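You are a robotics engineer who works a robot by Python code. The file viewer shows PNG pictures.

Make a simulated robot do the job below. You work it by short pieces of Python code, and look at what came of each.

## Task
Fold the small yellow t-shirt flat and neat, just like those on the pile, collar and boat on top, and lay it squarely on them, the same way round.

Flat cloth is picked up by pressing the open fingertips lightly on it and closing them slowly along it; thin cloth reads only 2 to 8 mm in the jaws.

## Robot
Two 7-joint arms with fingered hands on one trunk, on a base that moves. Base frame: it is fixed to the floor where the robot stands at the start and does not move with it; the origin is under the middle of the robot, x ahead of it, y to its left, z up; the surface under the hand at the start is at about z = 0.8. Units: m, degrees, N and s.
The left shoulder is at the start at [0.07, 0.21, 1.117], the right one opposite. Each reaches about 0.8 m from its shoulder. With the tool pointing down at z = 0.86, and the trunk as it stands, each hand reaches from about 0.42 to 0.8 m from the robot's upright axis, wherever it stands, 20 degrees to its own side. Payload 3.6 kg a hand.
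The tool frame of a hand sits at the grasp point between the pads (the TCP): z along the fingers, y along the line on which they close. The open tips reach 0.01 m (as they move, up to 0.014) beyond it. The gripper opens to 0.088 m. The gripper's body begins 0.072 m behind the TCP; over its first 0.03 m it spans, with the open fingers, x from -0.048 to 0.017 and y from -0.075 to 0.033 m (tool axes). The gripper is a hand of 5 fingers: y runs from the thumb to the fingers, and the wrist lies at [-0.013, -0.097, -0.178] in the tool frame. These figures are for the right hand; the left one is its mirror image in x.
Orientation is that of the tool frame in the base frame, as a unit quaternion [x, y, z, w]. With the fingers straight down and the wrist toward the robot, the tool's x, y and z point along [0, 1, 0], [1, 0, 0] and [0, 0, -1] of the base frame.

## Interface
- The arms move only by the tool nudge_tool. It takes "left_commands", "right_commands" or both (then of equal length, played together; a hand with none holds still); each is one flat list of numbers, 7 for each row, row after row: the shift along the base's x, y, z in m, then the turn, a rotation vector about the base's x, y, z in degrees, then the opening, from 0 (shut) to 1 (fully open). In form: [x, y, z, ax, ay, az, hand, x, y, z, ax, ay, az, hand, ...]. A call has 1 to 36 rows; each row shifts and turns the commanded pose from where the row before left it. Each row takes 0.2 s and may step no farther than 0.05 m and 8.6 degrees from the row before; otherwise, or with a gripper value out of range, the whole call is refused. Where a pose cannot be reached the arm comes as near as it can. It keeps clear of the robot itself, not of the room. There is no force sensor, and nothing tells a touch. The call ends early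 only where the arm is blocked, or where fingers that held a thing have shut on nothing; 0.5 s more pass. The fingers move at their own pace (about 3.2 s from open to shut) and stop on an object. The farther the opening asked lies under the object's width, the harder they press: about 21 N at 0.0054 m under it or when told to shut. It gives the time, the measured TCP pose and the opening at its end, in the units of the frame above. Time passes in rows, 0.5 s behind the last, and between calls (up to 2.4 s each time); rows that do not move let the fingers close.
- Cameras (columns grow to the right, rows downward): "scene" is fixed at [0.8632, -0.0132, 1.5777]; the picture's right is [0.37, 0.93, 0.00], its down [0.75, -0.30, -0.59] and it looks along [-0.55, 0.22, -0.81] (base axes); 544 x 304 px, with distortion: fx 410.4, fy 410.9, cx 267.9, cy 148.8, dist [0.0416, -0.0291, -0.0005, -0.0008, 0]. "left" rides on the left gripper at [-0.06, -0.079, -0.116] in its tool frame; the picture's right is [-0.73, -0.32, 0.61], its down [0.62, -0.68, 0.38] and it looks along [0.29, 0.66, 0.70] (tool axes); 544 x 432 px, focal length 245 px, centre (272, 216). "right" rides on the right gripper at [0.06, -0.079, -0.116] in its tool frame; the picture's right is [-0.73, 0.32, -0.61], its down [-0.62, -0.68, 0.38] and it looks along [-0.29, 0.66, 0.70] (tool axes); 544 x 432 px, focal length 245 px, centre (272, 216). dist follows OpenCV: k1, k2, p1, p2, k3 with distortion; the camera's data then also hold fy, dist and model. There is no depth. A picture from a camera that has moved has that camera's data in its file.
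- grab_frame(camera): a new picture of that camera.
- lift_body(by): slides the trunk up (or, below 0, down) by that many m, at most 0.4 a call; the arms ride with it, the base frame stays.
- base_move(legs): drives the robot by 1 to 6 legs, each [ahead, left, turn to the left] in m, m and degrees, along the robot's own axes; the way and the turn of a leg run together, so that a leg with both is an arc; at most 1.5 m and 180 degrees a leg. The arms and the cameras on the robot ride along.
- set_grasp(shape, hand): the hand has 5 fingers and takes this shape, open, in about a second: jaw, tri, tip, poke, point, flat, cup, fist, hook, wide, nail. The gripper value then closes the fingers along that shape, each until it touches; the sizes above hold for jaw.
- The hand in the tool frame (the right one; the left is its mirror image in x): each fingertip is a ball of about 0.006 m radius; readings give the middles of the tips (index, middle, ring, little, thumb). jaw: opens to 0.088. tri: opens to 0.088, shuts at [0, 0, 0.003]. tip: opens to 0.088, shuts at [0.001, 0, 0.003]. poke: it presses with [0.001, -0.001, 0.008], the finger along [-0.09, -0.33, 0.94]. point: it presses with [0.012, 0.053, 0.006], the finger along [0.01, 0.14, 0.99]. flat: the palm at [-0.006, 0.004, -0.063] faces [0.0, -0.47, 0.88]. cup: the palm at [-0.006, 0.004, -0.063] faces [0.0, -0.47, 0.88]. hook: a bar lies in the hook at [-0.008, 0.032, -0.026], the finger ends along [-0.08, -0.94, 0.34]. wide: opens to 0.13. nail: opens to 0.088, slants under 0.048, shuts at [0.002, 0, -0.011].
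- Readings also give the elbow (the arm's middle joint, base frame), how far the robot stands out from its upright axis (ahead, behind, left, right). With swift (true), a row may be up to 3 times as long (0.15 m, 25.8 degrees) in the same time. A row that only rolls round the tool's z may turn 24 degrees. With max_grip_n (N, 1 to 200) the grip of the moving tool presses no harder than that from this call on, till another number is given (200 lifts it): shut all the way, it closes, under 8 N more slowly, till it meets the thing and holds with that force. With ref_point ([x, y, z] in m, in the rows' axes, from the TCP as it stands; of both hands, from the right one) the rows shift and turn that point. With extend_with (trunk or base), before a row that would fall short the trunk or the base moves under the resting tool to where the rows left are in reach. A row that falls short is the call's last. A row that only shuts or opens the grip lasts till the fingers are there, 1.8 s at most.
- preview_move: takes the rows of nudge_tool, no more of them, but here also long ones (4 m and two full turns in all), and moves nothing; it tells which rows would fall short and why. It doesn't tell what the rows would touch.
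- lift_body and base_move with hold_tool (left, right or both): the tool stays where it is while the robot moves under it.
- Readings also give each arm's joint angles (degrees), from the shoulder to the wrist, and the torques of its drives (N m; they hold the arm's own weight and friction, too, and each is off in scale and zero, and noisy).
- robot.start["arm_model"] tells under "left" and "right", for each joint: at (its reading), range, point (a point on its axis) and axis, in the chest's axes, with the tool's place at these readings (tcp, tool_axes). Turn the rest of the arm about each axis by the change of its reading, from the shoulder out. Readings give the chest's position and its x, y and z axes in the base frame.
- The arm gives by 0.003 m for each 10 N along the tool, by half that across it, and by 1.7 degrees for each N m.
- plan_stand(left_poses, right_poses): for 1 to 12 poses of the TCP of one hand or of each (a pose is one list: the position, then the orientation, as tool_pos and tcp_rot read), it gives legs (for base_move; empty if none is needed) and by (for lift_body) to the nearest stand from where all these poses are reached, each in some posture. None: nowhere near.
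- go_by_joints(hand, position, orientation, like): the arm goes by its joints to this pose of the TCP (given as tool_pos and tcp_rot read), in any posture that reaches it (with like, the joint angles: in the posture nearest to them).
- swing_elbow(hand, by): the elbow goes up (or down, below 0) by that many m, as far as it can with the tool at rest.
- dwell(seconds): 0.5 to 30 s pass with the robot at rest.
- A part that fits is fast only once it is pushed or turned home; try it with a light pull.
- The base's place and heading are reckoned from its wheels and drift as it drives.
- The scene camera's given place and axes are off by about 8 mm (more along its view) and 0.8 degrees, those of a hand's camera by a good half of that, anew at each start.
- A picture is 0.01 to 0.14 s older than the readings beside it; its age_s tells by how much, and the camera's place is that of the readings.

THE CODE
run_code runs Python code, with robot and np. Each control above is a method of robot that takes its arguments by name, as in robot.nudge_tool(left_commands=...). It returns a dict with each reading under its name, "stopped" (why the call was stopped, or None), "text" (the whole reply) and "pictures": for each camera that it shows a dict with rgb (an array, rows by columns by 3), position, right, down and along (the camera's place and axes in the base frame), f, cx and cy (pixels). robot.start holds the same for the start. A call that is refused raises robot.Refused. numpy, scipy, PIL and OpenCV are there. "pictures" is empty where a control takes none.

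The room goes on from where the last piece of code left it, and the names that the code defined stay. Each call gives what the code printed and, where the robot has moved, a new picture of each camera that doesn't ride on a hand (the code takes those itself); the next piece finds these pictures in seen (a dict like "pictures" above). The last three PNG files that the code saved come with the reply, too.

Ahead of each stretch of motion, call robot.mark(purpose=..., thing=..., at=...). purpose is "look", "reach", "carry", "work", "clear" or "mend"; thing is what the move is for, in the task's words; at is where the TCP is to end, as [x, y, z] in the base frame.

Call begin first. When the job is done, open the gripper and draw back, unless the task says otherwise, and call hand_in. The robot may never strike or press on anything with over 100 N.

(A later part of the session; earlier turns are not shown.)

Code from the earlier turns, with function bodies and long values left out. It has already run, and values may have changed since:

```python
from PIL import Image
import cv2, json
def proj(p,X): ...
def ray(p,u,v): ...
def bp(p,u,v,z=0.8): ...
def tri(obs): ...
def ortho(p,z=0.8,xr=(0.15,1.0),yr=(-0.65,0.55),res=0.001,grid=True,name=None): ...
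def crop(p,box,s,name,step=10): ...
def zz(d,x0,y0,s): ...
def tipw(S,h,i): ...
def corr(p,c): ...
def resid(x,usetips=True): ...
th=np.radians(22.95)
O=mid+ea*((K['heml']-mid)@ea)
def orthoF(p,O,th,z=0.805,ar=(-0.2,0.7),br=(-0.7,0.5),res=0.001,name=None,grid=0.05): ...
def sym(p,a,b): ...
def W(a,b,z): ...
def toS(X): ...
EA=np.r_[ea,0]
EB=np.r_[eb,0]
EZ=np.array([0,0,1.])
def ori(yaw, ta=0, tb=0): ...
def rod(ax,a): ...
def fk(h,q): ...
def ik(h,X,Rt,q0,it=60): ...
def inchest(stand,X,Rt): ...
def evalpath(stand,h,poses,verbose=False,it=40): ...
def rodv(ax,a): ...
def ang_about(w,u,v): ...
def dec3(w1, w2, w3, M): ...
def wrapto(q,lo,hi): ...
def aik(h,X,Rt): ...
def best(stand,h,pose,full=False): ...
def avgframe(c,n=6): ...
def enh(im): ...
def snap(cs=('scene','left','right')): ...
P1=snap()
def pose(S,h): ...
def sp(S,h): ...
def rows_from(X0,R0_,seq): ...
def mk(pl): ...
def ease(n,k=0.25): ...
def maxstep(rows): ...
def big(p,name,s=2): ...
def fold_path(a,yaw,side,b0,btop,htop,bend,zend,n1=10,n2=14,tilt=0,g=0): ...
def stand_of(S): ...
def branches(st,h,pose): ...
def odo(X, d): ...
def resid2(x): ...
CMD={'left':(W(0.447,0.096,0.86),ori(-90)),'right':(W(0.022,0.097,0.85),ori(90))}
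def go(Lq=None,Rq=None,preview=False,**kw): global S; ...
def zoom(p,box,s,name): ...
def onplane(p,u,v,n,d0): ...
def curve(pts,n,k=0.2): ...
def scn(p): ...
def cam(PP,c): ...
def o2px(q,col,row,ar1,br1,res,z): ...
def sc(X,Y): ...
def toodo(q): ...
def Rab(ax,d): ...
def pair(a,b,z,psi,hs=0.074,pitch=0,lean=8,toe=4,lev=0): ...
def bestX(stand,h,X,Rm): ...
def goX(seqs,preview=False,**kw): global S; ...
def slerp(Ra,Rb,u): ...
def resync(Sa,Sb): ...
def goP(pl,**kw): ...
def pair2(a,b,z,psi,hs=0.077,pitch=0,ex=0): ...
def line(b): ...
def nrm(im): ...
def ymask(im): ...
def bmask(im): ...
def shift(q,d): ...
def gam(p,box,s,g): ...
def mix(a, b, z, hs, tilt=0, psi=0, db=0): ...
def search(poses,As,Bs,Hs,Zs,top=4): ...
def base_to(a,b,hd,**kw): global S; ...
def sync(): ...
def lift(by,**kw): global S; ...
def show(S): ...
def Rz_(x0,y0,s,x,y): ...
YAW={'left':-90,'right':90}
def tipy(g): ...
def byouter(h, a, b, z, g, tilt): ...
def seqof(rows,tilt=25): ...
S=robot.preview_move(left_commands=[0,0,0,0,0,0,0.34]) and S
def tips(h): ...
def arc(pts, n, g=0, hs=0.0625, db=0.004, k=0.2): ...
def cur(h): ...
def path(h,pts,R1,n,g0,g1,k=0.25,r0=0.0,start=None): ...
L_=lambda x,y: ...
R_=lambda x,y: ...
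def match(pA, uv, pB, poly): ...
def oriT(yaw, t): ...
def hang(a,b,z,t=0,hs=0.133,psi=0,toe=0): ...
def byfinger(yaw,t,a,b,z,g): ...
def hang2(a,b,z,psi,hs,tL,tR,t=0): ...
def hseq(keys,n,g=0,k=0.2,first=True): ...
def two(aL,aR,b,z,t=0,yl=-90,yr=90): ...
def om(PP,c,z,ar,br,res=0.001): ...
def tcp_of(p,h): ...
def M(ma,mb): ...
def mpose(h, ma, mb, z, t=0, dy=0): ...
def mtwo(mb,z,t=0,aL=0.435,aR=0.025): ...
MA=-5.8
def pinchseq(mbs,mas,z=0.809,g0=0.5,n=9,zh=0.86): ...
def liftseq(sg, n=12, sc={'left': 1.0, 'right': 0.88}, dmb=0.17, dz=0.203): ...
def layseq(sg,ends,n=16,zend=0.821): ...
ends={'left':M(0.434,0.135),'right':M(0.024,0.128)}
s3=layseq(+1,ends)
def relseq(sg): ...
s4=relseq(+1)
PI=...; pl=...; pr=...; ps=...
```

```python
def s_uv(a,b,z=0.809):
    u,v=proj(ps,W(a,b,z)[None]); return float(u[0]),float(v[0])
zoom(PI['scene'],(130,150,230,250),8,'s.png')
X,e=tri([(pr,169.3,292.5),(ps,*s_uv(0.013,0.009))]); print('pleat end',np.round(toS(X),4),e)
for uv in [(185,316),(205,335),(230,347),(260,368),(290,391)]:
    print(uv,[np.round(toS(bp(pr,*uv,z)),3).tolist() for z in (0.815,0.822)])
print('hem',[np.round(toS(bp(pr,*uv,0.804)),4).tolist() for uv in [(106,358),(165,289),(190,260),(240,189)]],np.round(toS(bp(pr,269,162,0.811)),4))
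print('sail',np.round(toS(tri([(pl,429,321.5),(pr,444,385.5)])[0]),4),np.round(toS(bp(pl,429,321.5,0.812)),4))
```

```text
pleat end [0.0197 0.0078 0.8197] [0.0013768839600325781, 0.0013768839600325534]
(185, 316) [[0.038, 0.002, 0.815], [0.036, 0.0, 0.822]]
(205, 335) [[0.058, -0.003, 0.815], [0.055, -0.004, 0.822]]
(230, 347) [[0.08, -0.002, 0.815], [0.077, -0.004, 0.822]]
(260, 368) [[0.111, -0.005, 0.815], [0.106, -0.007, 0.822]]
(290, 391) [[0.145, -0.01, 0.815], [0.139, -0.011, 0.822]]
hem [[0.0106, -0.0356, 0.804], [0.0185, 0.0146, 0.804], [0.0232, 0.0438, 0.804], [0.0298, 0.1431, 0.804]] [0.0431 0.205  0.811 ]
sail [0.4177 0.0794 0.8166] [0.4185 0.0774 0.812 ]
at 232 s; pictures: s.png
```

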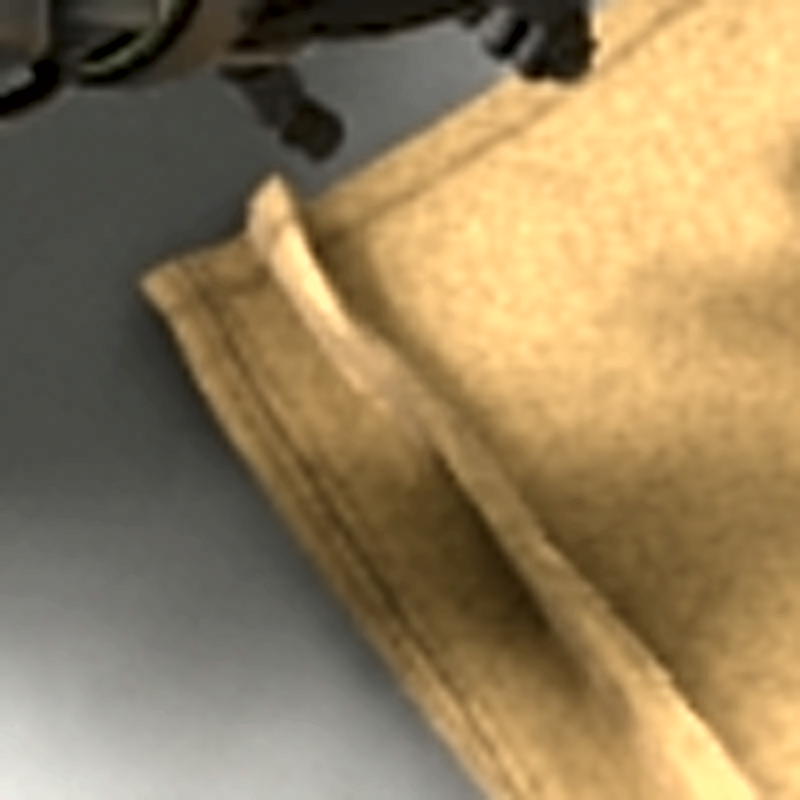

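```python
MO=np.array([0.027,0.112]); MA=-5.3
mbs={'left':-0.081,'right':-0.080}; mas={'left':0.431,'right':0.031}
s1={}
for h in YAW:
    p=M(mas[h],mbs[h]); Rm=oriT(YAW[h]+MA,-1.5); off=0.008 if h=='right' else 0
    s=path(h,[(p[0],p[1]+off,0.84),(p[0],p[1]+off,0.818)],Rm,6,0.46,0.46,k=0.3)
    s+=[(W(p[0],p[1]+off*f,z),Rm,0.46) for f,z in ((0.5,0.815),(0,0.812),(0,0.8095))]
    s+=[(W(*p,0.809),Rm,g) for g in (0.42,0.37,0.32,0.27,0.22,0.17,0.12,0.07,0.02,0,0)]
    s1[h]=s
if goX(s1,preview=True):
    goX(s1)
    PI={c:avgframe(c,3) for c in ('left','right','scene')}; PQ5=PI
    big(PI['left'],'l.png',2); big(PI['right'],'r.png',2)
    orthoF(cam(PI,'scene'),O,th,z=0.81,ar=(-0.05,0.55),br=(-0.25,0.3),res=0.0007,name='o1.png')
```

```text
{'left_commands': (np.float64(0.0168), np.float64(0.47)), 'right_commands': (np.float64(0.0147), np.float64(0.47))}
every row is in reach
left fingertips at the last pose, as now bent (base frame): [[0.731, 0.089, 0.805], [0.745, 0.092, 0.805], [0.759, 0.095, 0.808], [0.771, 0.099, 0.818], [0.722, 0.139, 0.804]]
right fingertips at the last pose, as now bent (base frame): [[0.333, 0.016, 0.807], [0.346, 0.02, 0.807], [0.36, 0.025, 0.81], [0.372, 0.03, 0.82], [0.354, -0.032, 0.805]]
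t 237.9 stopped None
left [ 0.4486 -0.0106  0.8105] -95.1 [-1.8 -0. ] w 0.0076 q [69, 47, -79, 46, 119, -57, -67] mid/thumb [0.0095, 0.0093, 0.0027] [-0.0012, -0.0015, -0.0009]
right [0.0488 0.0282 0.8106] 84.9 [ 1.6 -0.4] w 0.0061 q [67, 13, -91, 100, 95, -60, -50] mid/thumb [-0.0084, 0.008, 0.0038] [0.0019, 0.0026, -0.001]
at 238 s; pictures: scene, l.png, r.png, o1.png
```

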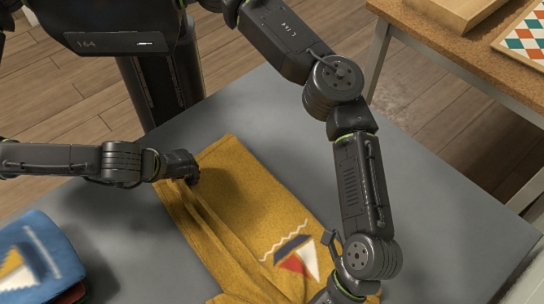

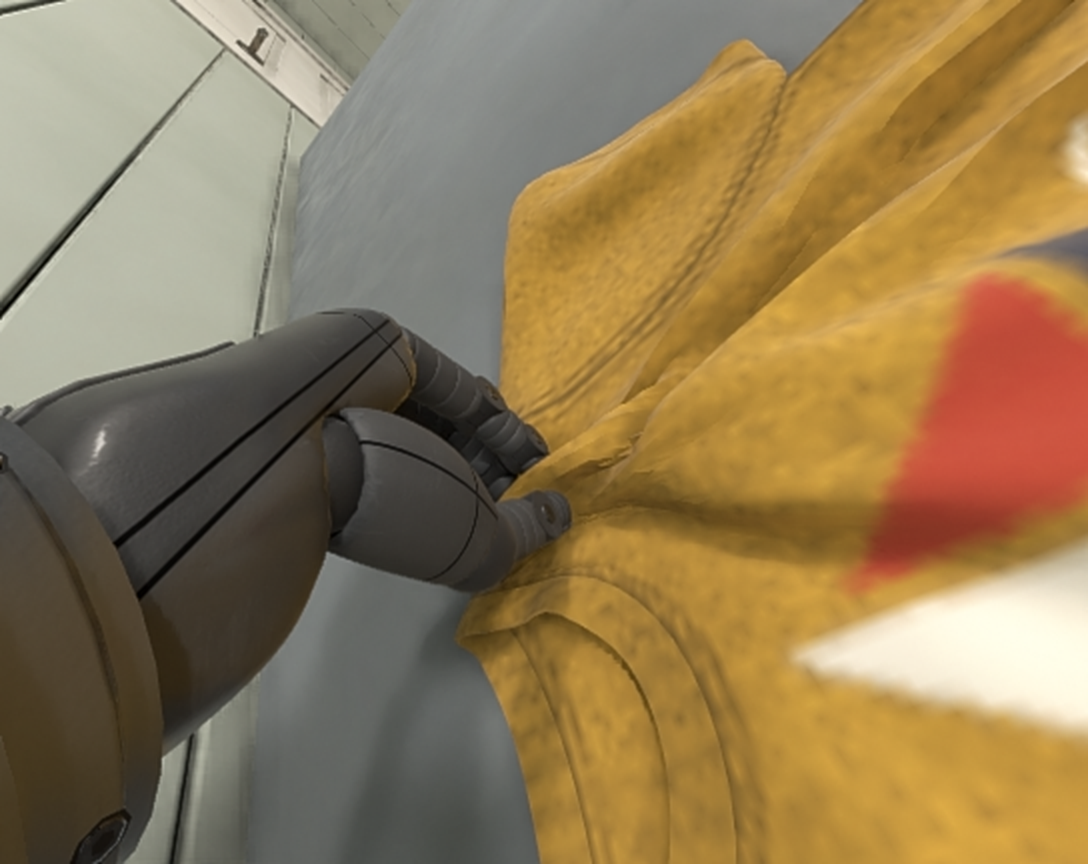

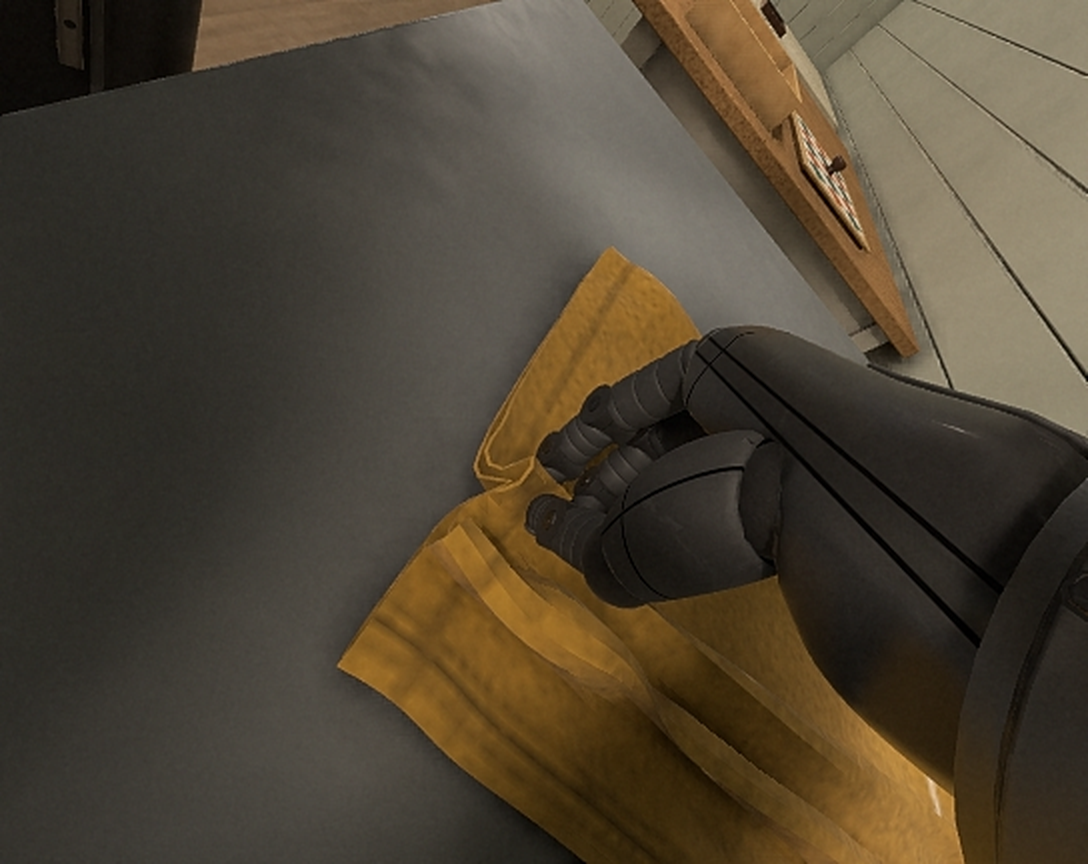

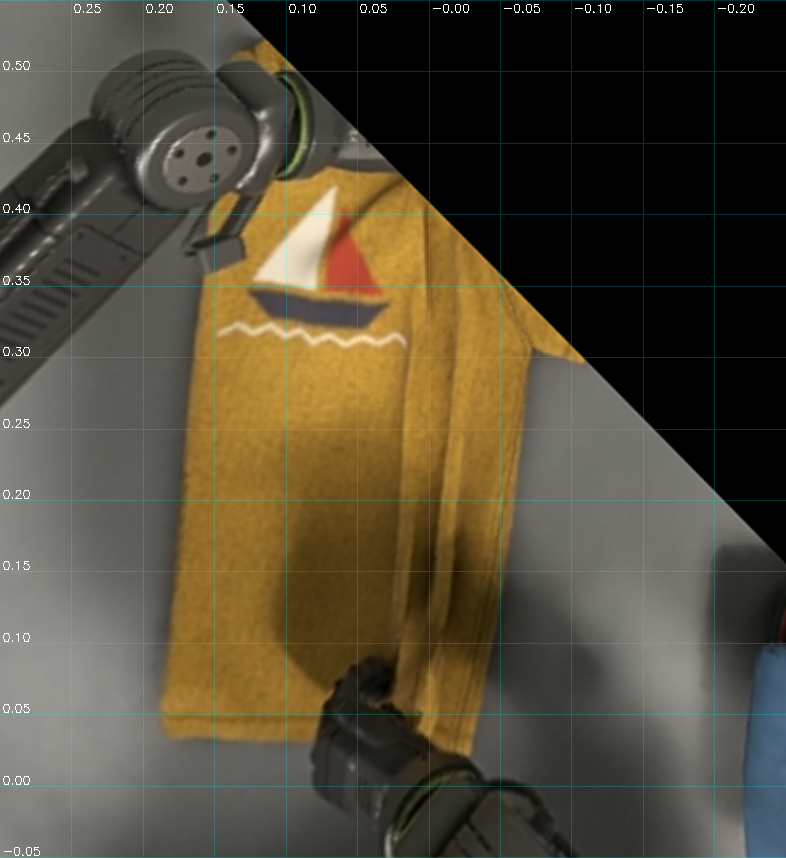

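```python
PIN2={h:cur(h)[0] for h in YAW}
s2={}
for h,(lat,up) in (('left',(0.155,0.168)),('right',(0.148,0.148))):
    X0,_=CMD[h]; eb=Rab(EZ,MA)@EB; ea=Rab(EZ,MA)@EA
    s2[h]=[(X0+eb*lat*(u**1.3)+EZ*up*(1-(1-u)**1.25)+ea*(0.003 if h=='left' else -0.002)*min(1,3*u),oriT(YAW[h]+MA,-1.5*(1-u)),0) for u in ease(12,0.25)]
if goX(s2,preview=True):
    robot.mark(purpose='work',thing='right side of the small yellow t-shirt',at=[float(x) for x in W(0.05,0.05,0.822)])
    goX(s2)
    PI={c:avgframe(c,3) for c in ('left','right','scene')}; PQ6=PI
    big(PI['left'],'l.png',2); big(PI['right'],'r.png',2); big(PI['scene'],'s.png',2)
```

```text
{'left_commands': (np.float64(0.0251), np.float64(0.16)), 'right_commands': (np.float64(0.023), np.float64(0.16))}
every row is in reach
left fingertips at the last pose, as now bent (base frame): [[0.684, 0.25, 0.972], [0.697, 0.256, 0.972], [0.708, 0.264, 0.975], [0.721, 0.267, 0.985], [0.683, 0.263, 0.975]]
right fingertips at the last pose, as now bent (base frame): [[0.288, 0.141, 0.954], [0.305, 0.143, 0.955], [0.32, 0.144, 0.957], [0.331, 0.15, 0.967], [0.295, 0.134, 0.958]]
Traceback (most recent call last):
  File "code113", line 7, in <module>
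    robot.mark(purpose='work',thing='right side of the small yellow t-shirt',at=[float(x) for x in W(0.05,0.05,0.822)])
                                                                                                   ~^^^^^^^^^^^^^^^^^
  File "code7", line 2, in W
    def W(a,b,z): return np.array([*(O+a*ea+b*eb),z])
                                     ~^~~~~
ValueError: operands could not be broadcast together with shapes (2,) (3,)
at 238 s; pictures: scene
```

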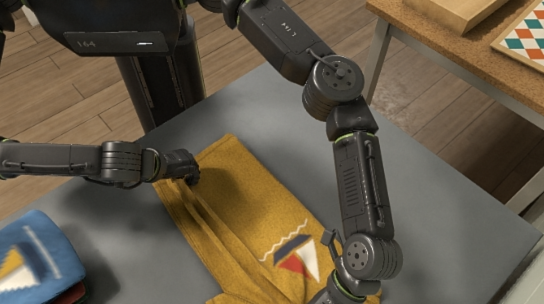

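```python
ea=np.array([np.cos(th),np.sin(th)]); eb=np.array([-np.sin(th),np.cos(th)])
print(np.round(toS(W(0.1,0.2,0.9)),4),[np.round(toS(s2[h][-1][0]),3) for h in YAW],PIN2)
robot.mark(purpose='work',thing='right side of the small yellow t-shirt',at=[float(x) for x in W(0.05,0.05,0.822)])
goX(s2)
PI={c:avgframe(c,3) for c in ('left','right','scene')}; PQ6=PI
big(PI['left'],'l.png',2); big(PI['right'],'r.png',2); big(PI['scene'],'s.png',2)
```

```text
[0.1 0.2 0.9] [array([0.466, 0.146, 0.977]), array([0.062, 0.177, 0.957])] {'left': array([ 0.44867533, -0.00846542,  0.809     ]), 'right': array([0.05047782, 0.02947854, 0.809     ])}
t 241.3 stopped None
left [0.466  0.1439 0.9752] -95.1 [-0.2 -0.2] w 0.0061 q [87, 71, -80, 62, 118, -77, -62] mid/thumb [0.0085, 0.0081, 0.0029] [-0.0021, -0.0014, 0.0003]
right [0.0613 0.1753 0.9568] 84.7 [ 0.2 -0.2] w 0.0042 q [88, -10, -88, 101, 101, -58, -22] mid/thumb [-0.0083, 0.0066, 0.0019] [0.0032, 0.0027, -0.0009]
at 242 s; pictures: scene, l.png, r.png, s.png
```

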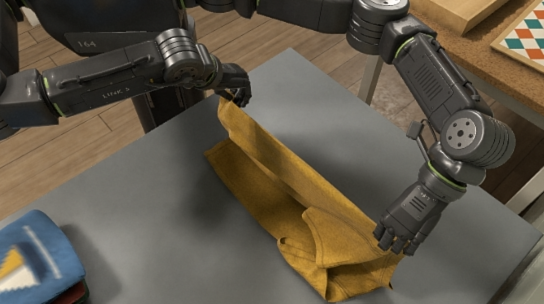

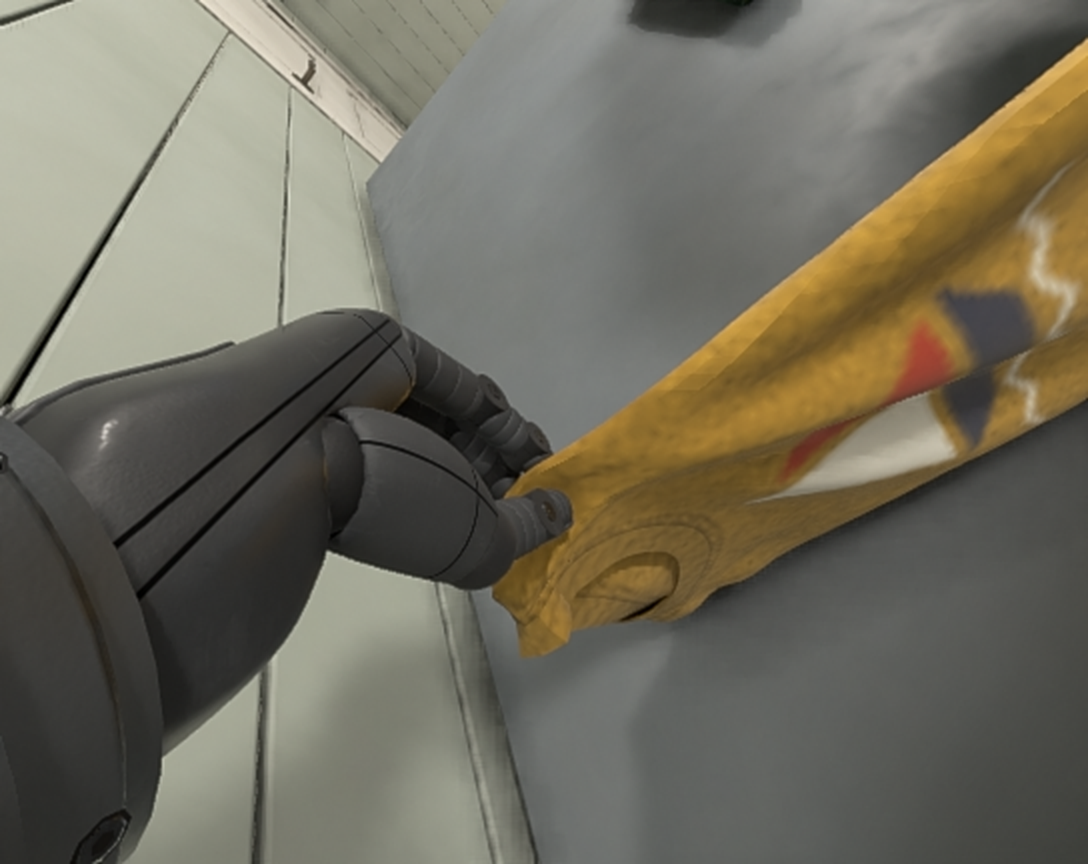

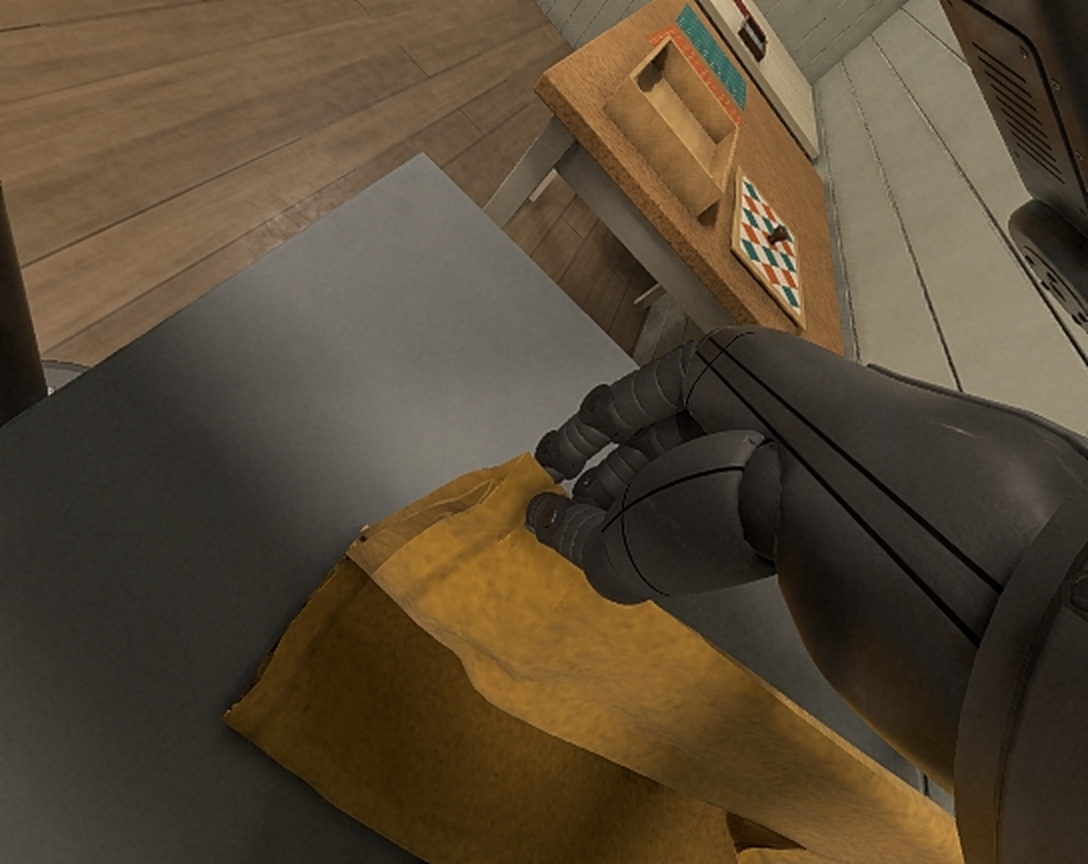

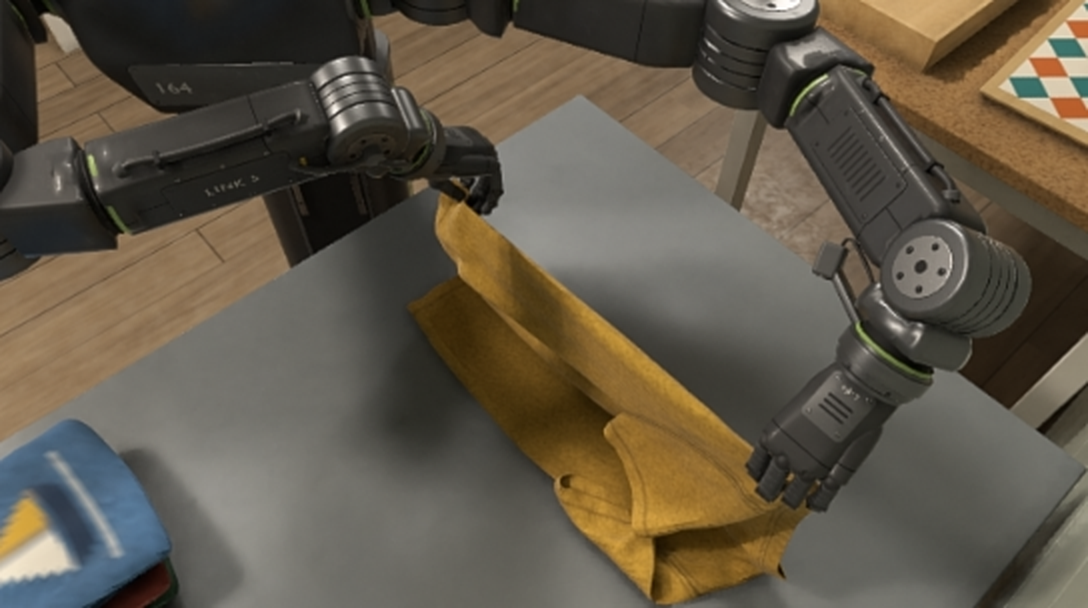

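```python
PQ6['scene']=avgframe('scene',12)
zoom(PQ6['scene'],(255,180,425,304),6,'s.png')
ps=cam(PQ6,'scene')
orthoF(ps,O,th,z=0.807,ar=(-0.02,0.56),br=(-0.1,0.32),res=0.0006,name='o1.png')
```

```text
at 242 s; pictures: s.png, o1.png
```

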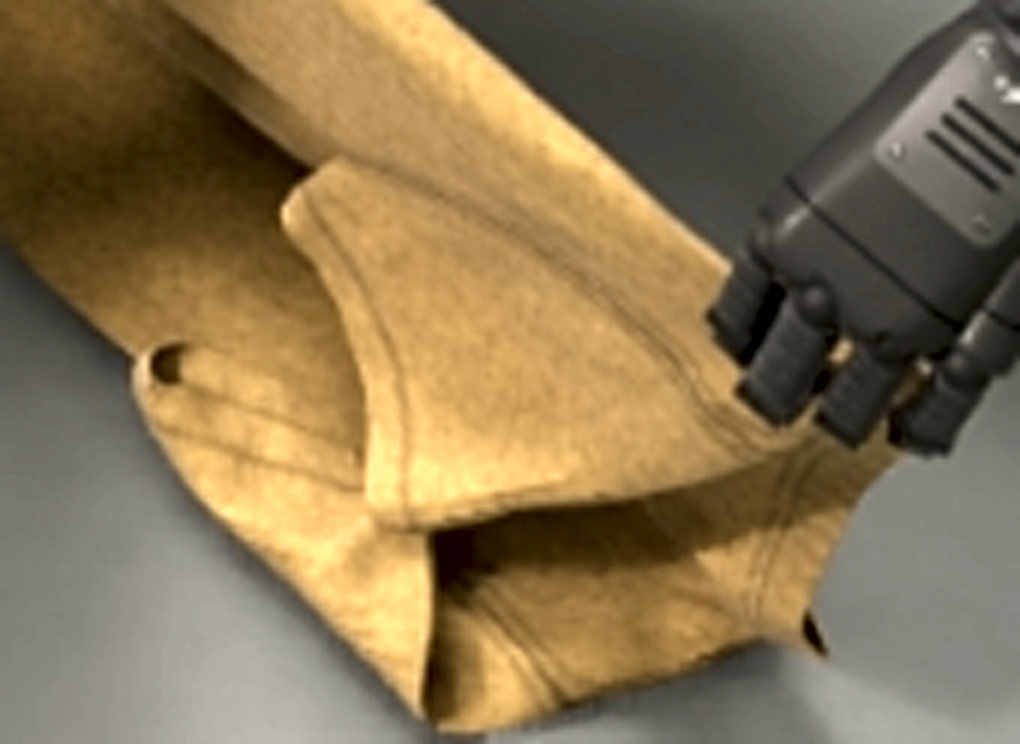

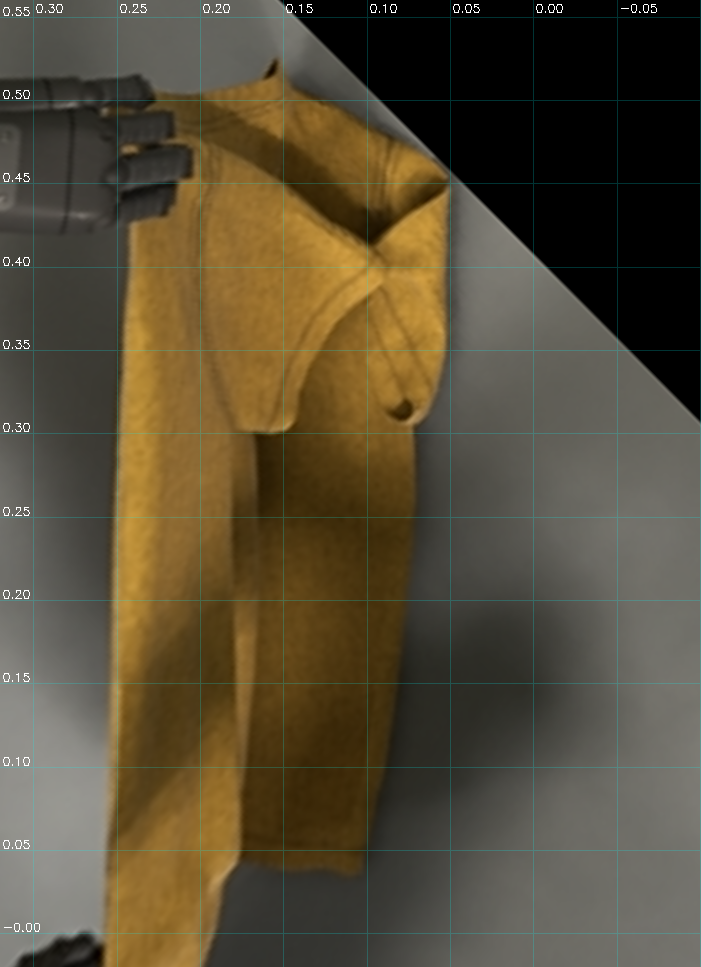

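```python
s3=layseq(-1,{'left':(0.4535,0.010),'right':(0.0505,0.045)},n=14,zend=0.824)
if goX(s3,preview=True):
    goX(s3)
    PI={c:avgframe(c,3) for c in ('left','right','scene')}; PQ7=PI
    big(PI['left'],'l.png',2); big(PI['right'],'r.png',2)
    orthoF(cam(PI,'scene'),O,th,z=0.812,ar=(-0.05,0.55),br=(-0.25,0.3),res=0.0007,name='o1.png')
```

```text
{'left_commands': (np.float64(0.0184), np.float64(1.8)), 'right_commands': (np.float64(0.0168), np.float64(1.8))}
every row is in reach
left fingertips at the last pose, as now bent (base frame): [[0.724, 0.121, 0.816], [0.737, 0.128, 0.817], [0.749, 0.135, 0.821], [0.763, 0.136, 0.83], [0.724, 0.133, 0.823]]
right fingertips at the last pose, as now bent (base frame): [[0.328, 0.016, 0.823], [0.346, 0.017, 0.824], [0.361, 0.017, 0.825], [0.373, 0.021, 0.836], [0.336, 0.009, 0.826]]
t 244.8 stopped None
left [0.4538 0.0087 0.8224] -95.2 [14.6 -1.4] w 0.0061 q [78, 43, -89, 44, 108, -64, -56] mid/thumb [0.0085, 0.0081, 0.0029] [-0.0021, -0.0014, 0.0003]
right [0.0494 0.0439 0.8243] 84.9 [14.7 -1.8] w 0.0042 q [65, 16, -91, 99, 108, -54, -61] mid/thumb [-0.0083, 0.0066, 0.0019] [0.0032, 0.0027, -0.0009]
at 245 s; pictures: scene, l.png, r.png, o1.png
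```

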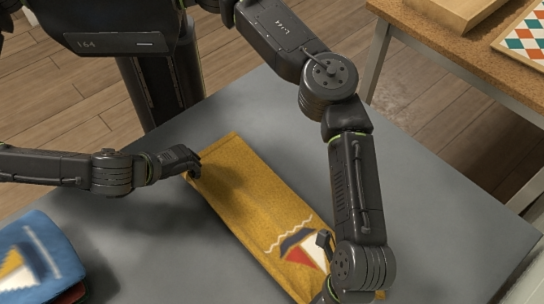

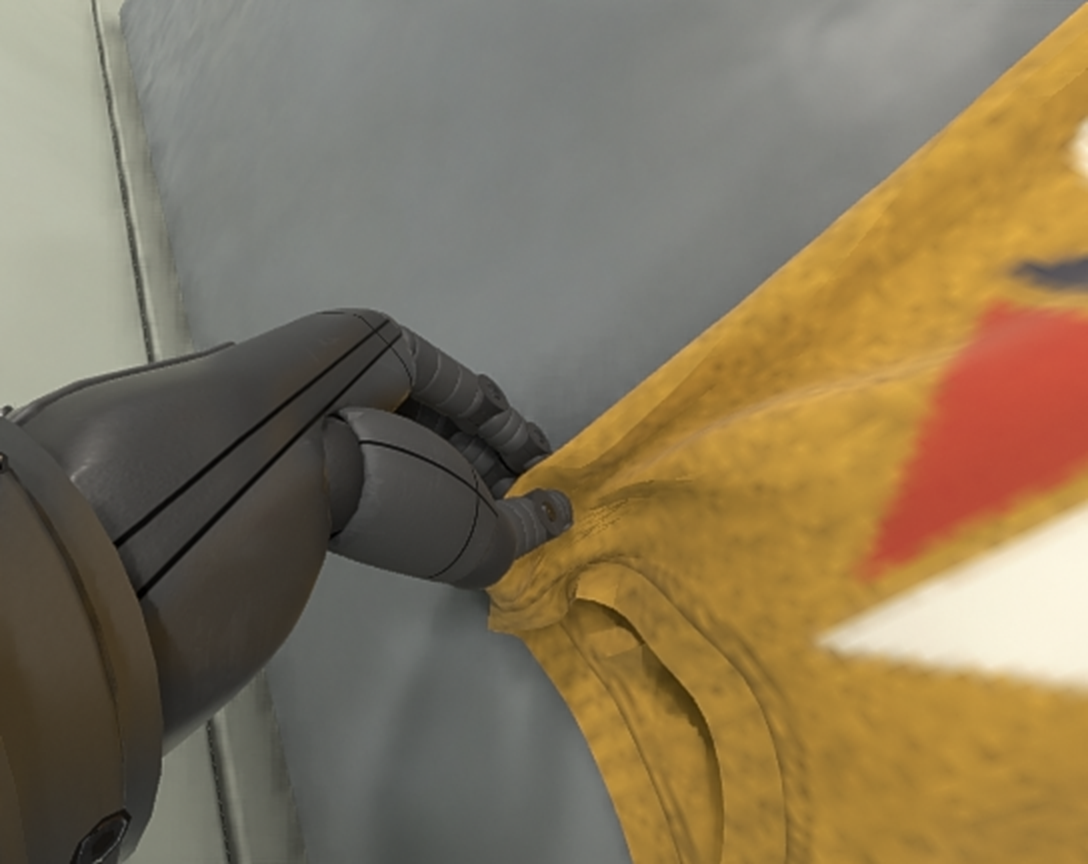

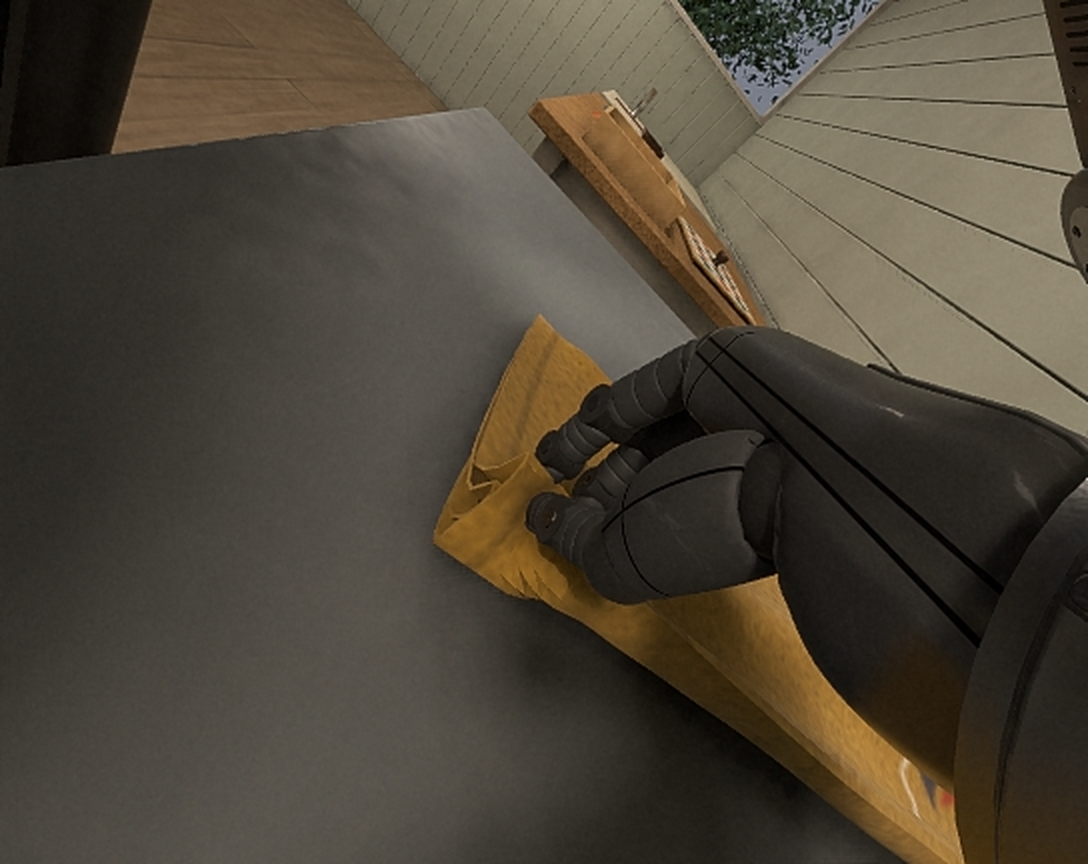

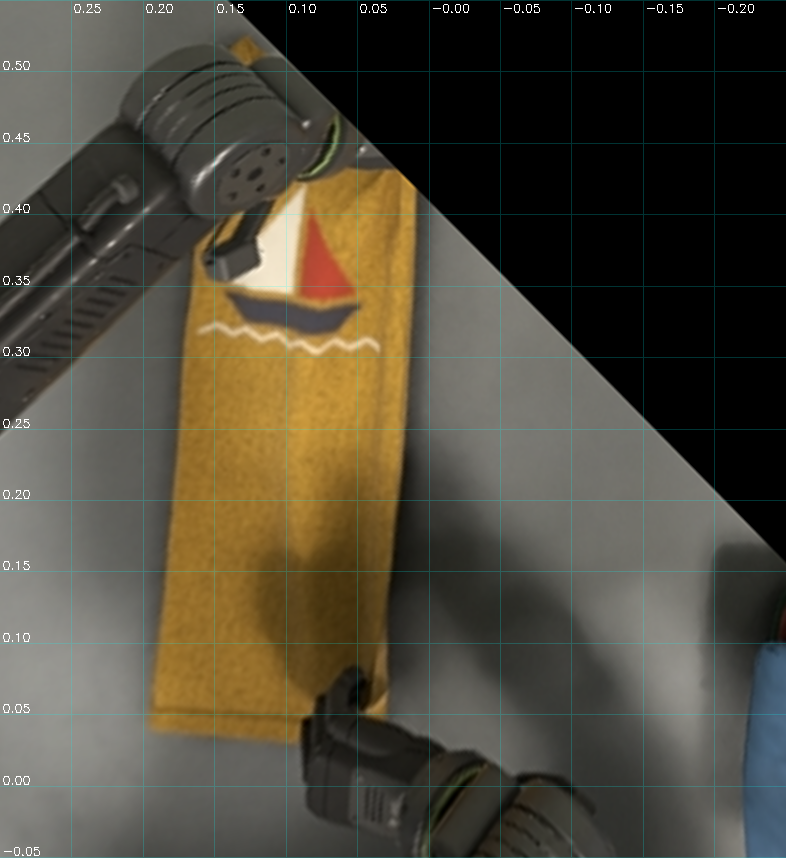

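```python
pre={}
for h in YAW:
    X,Rm=CMD[h]; e_=Rab(EZ,MA)@EB
    pre[h]=[(X-e_*d-EZ*dz,Rm,0) for d,dz in ((0.003,0.001),(0.008,0.002),(0.011,0.003))]
keep=dict(CMD)
for h in YAW: CMD[h]=pre[h][-1][:2]
s4=relseq(-1); CMD.update(keep)
s4={h:pre[h]+s4[h] for h in YAW}
q=np.array(toS(s4['left'][-1][0])); s4['left']+=path('left',[(q[0]-0.004,q[1]+0.004,0.885),(0.40,0.09,0.95),(0.36,0.2,0.96)],oriT(-60,0),12,0.41,0.62,start=s4['left'][-1])
q=np.array(toS(s4['right'][-1][0])); s4['right']+=path('right',[(q[0],q[1]-0.008,0.88),(0.04,-0.06,0.93),(0.04,-0.14,0.94)],oriT(60,0),12,0.41,0.2,start=s4['right'][-1])
if goX(s4,preview=True):
    robot.mark(purpose='clear',thing='small yellow t-shirt',at=[float(x) for x in s4['right'][-1][0]])
    goX(s4)
    PI={c:avgframe(c,5) for c in ('left','right','scene')}; PQ8=PI
    pl=cam(PI,'left'); pr=cam(PI,'right'); ps=cam(PI,'scene')
    Image.fromarray(np.hstack([orthoF(p,O,th,z=0.812,ar=(-0.02,0.56),br=(-0.1,0.26),res=0.0008) for p in (pl,pr,ps)])).save('o1.png')
    big(PI['left'],'l.png',2); big(PI['right'],'r.png',2)
```

```text
{'left_commands': (np.float64(0.0369), np.float64(3.71)), 'right_commands': (np.float64(0.0215), np.float64(2.63))}
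every row is in reach
left fingertips at the last pose, as now bent (base frame): [[0.572, 0.26, 0.955], [0.578, 0.273, 0.955], [0.583, 0.287, 0.958], [0.592, 0.296, 0.968], [0.564, 0.27, 0.958]]
right fingertips at the last pose, as now bent (base frame): [[0.394, -0.156, 0.936], [0.412, -0.162, 0.938], [0.425, -0.167, 0.94], [0.438, -0.166, 0.95], [0.399, -0.164, 0.941]]
t 250.2 stopped None
left [0.36   0.1984 0.9585] -59.7 [ 0.  -0.1] w 0.0536 q [87, 102, -86, 114, 94, -54, -5] mid/thumb [0.0096, 0.0328, 0.0025] [-0.0001, -0.0349, 0.002]
right [ 0.0386 -0.142   0.9403] 60.1 [-0.3 -0.3] w 0.0167 q [86, 37, -86, 106, 110, -62, -41] mid/thumb [-0.0086, 0.0153, 0.004] [0.0003, -0.0148, 0.0024]
at 250 s; pictures: scene, o1.png, l.png, r.png
```

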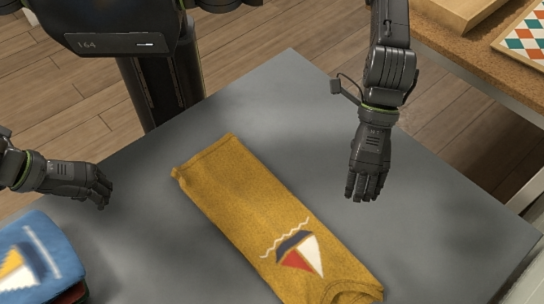

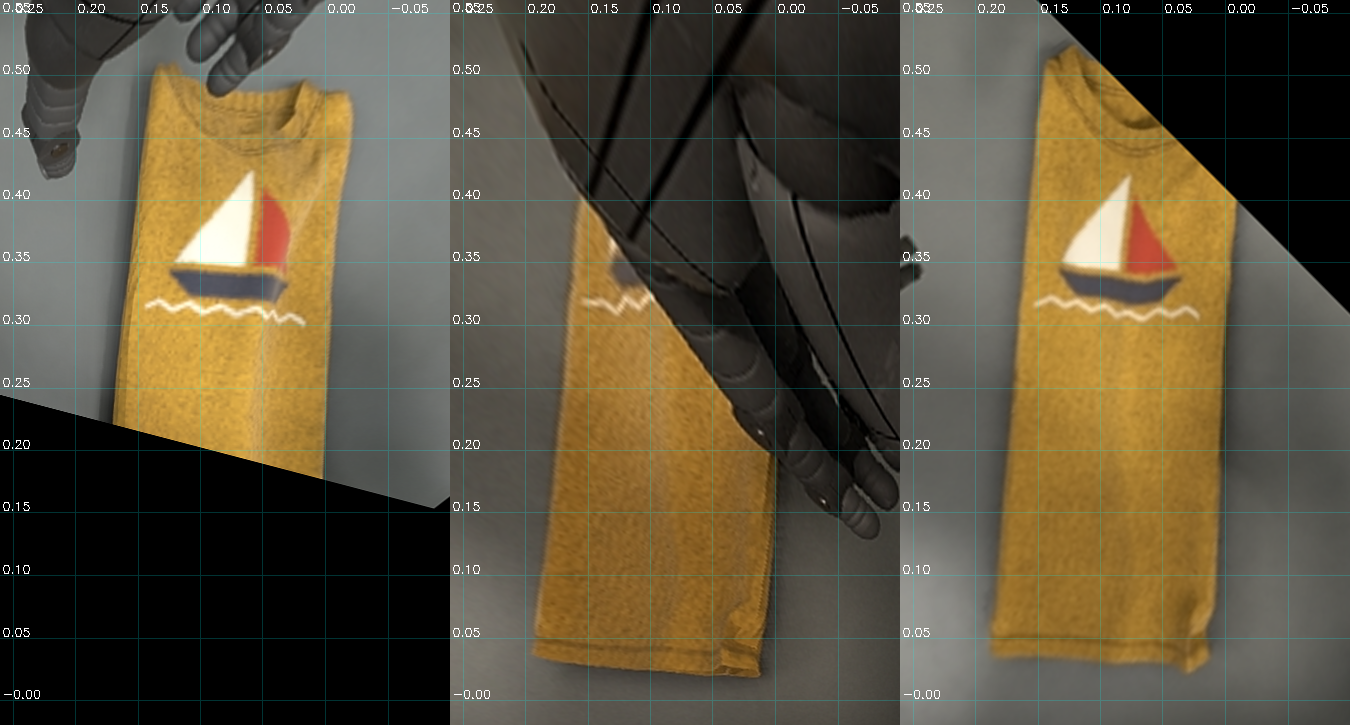

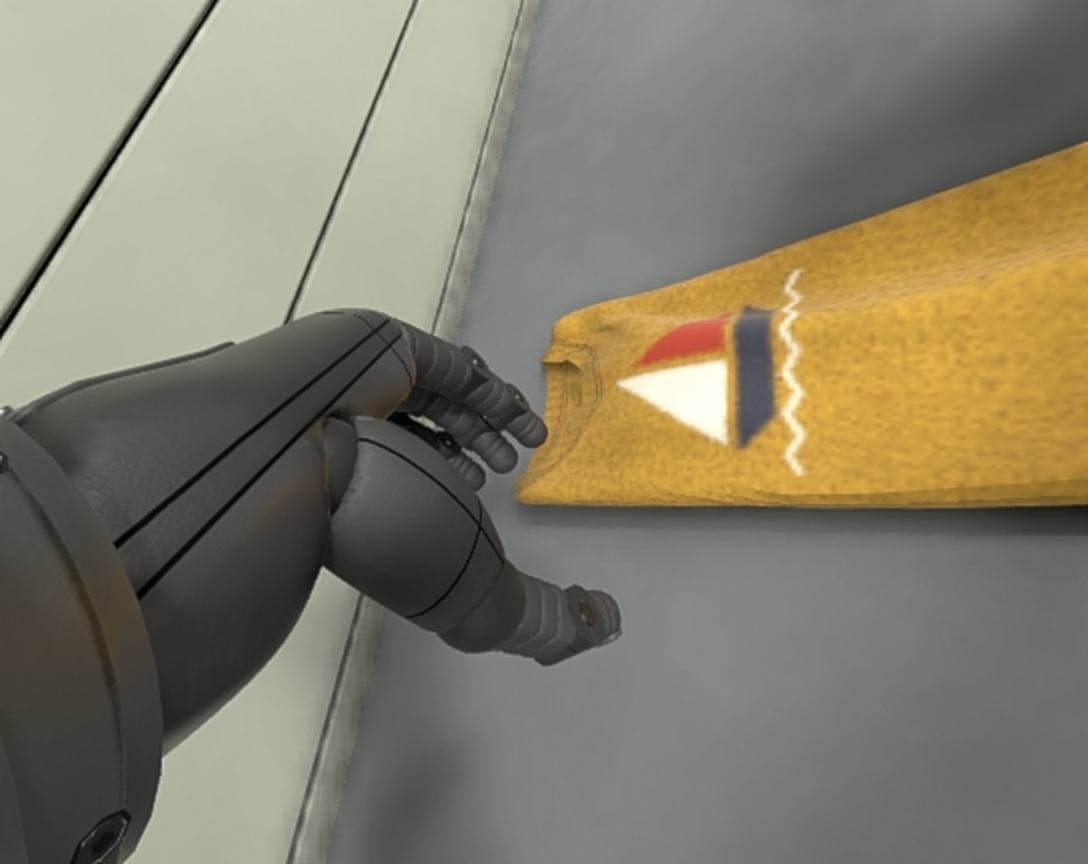

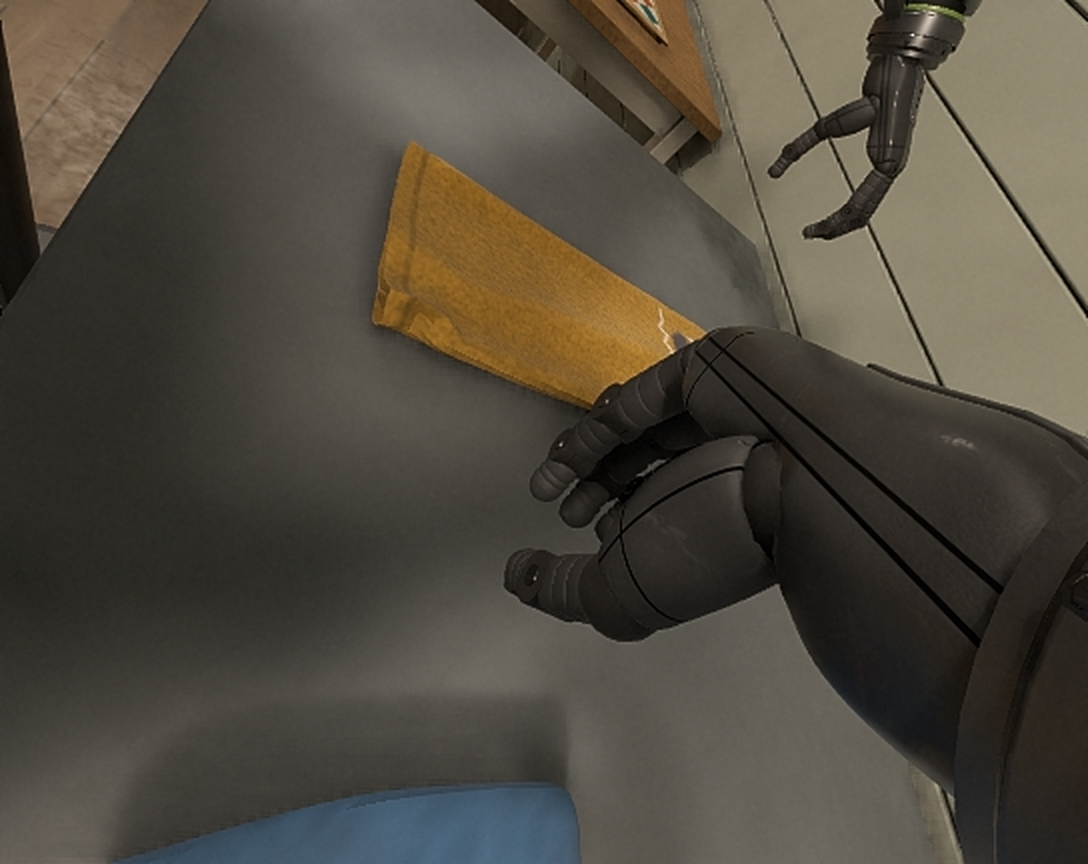

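```python
PQ8['scene']=avgframe('scene',12); ps=cam(PQ8,'scene')
ar,br=(-0.12,0.2),(-0.42,-0.15)
a0=orthoF(cam(P1,'scene'),O,th,z=0.859,ar=ar,br=br,res=0.0005); a1=orthoF(ps,O,th,z=0.859,ar=ar,br=br,res=0.0005)
Image.fromarray(np.hstack([a0,a1])).save('o1.png')
g0=orthoF(cam(P1,'scene'),O,th,z=0.859,ar=ar,br=br,res=0.0005,grid=0).astype(np.float32); g1=orthoF(ps,O,th,z=0.859,ar=ar,br=br,res=0.0005,grid=0).astype(np.float32)
def feat(g): return cv2.GaussianBlur((g[...,2]-g[...,0])/(g.sum(-1)+20),(0,0),2)
f0,f1=feat(g0),feat(g1); ok0=cv2.erode((g0.sum(-1)>5).astype(np.uint8),np.ones((15,15)))>0
blue=cv2.dilate((f0>0.12).astype(np.uint8),np.ones((21,21))); blue=cv2.morphologyEx(blue,cv2.MORPH_CLOSE,np.ones((121,121)))>0
ys,xs=np.nonzero(blue&ok0); ys,xs=ys[::7],xs[::7]; A=ar[1]-ys*0.0005; B=br[1]-xs*0.0005
from scipy.ndimage import map_coordinates
from scipy.optimize import minimize
c_=np.array([0.036,-0.30])
def cost(x):
    c,s=np.cos(np.radians(x[2])),np.sin(np.radians(x[2])); dA,dB=A-c_[0],B-c_[1]
    A1=c_[0]+c*dA-s*dB+x[0]*1e-3; B1=c_[1]+s*dA+c*dB+x[1]*1e-3
    co=[(ar[1]-A1)/0.0005,(br[1]-B1)/0.0005]; m=map_coordinates(ok0.astype(float),co,order=1)>0.9
    return np.mean(np.abs(map_coordinates(f1,co,order=1)-f0[ys,xs])[m])
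r=minimize(cost,[-10,18,2],method='Nelder-Mead',options=dict(initial_simplex=[[-10,18,2],[-5,18,2],[-10,23,2],[-10,18,4]])); print(r.x,r.fun)
pr=cam(PQ8,'right')
print('blue edge by right cam',[np.round(toS(bp(pr,u,v,0.856)),3).tolist() for u,v in [(60,429),(120,410),(180,398),(240,392),(280,393),(288,410),(289,430)]])
print('blue edge scene',[np.round(toS(bp(ps,u,v,0.856)),3).tolist() for u,v in [(38,211),(50,218),(65,238),(80,262),(86,278)]])
```

```text
[-11.26836777  18.46391007   2.11001863] 0.006756003946065903
blue edge by right cam [[-0.046, -0.217, 0.856], [-0.019, -0.214, 0.856], [0.016, -0.215, 0.856], [0.062, -0.22, 0.856], [0.102, -0.228, 0.856], [0.109, -0.241, 0.856], [0.108, -0.254, 0.856]]
blue edge scene [[-0.052, -0.228, 0.856], [-0.022, -0.22, 0.856], [0.035, -0.22, 0.856], [0.096, -0.225, 0.856], [0.129, -0.233, 0.856]]
at 250 s; pictures: o1.png
```

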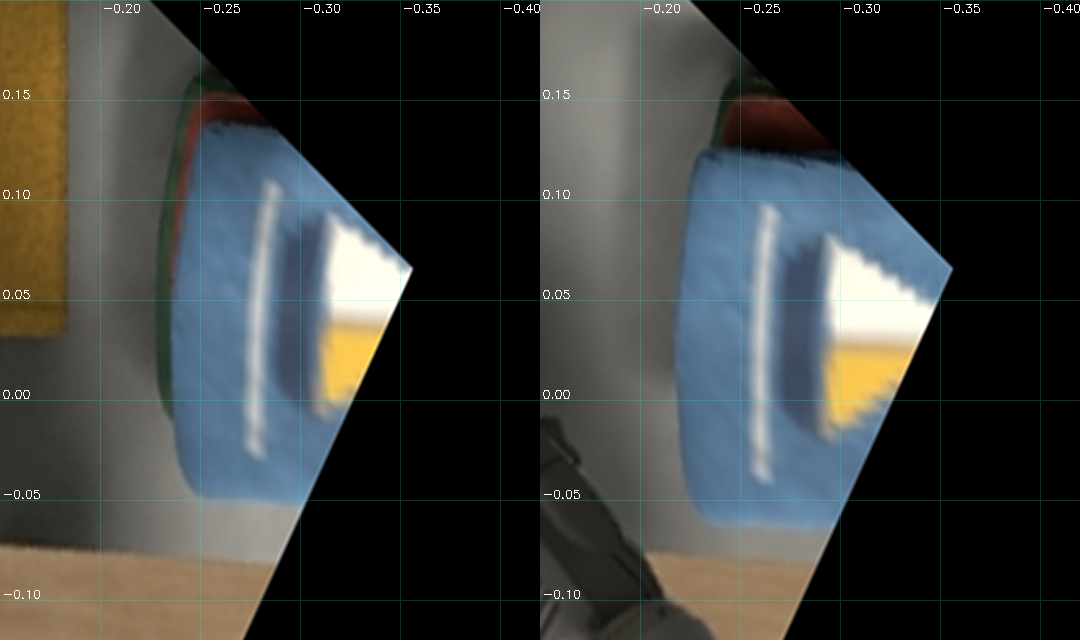

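```python
st=stand_of(S)
for y in (50,60,75,90):
    print(y,[bestX(st,'right',W(-0.025,-0.2,0.853),ori(y,t)) for t in (0,-10,-20)])
def bythumb(a,b,z,Rm,g=0.2): return (W(a,b,z)-Rm@np.array([0,-tipy(g),0.0024]),Rm,g)
Rp_=ori(75,-18)
t0=bythumb(-0.039,-0.195,0.8535,Rp_)
sP=path('right',[np.array(toS(t0[0]))+[0.01,0.012,0.03],np.array(toS(t0[0]))],Rp_,8,0.2,0.2,k=0.3)
sP+=[bythumb(-0.039+0.025*u,-0.195-0.030*u,0.8535,Rp_) for u in (0.15,0.32,0.48,0.62,0.75,0.87,0.96,1.0)]
ok=goX({'right':sP},preview=True)
```

```text
50 [(33, 4), (27, 4), (22, 4)]
60 [(33, 6), (31, 4), (26, 4)]
75 [(27, 3), (29, 6), (28, 6)]
90 [(21, 6), (23, 6), (24, 6)]
{'right_commands': (np.float64(0.0215), np.float64(3.61))}
every row is in reach
right fingertips at the last pose, as now bent (base frame): [[0.377, -0.239, 0.844], [0.391, -0.237, 0.844], [0.404, -0.234, 0.849], [0.416, -0.227, 0.859], [0.385, -0.267, 0.854]]
at 250 s; pictures: scene
```

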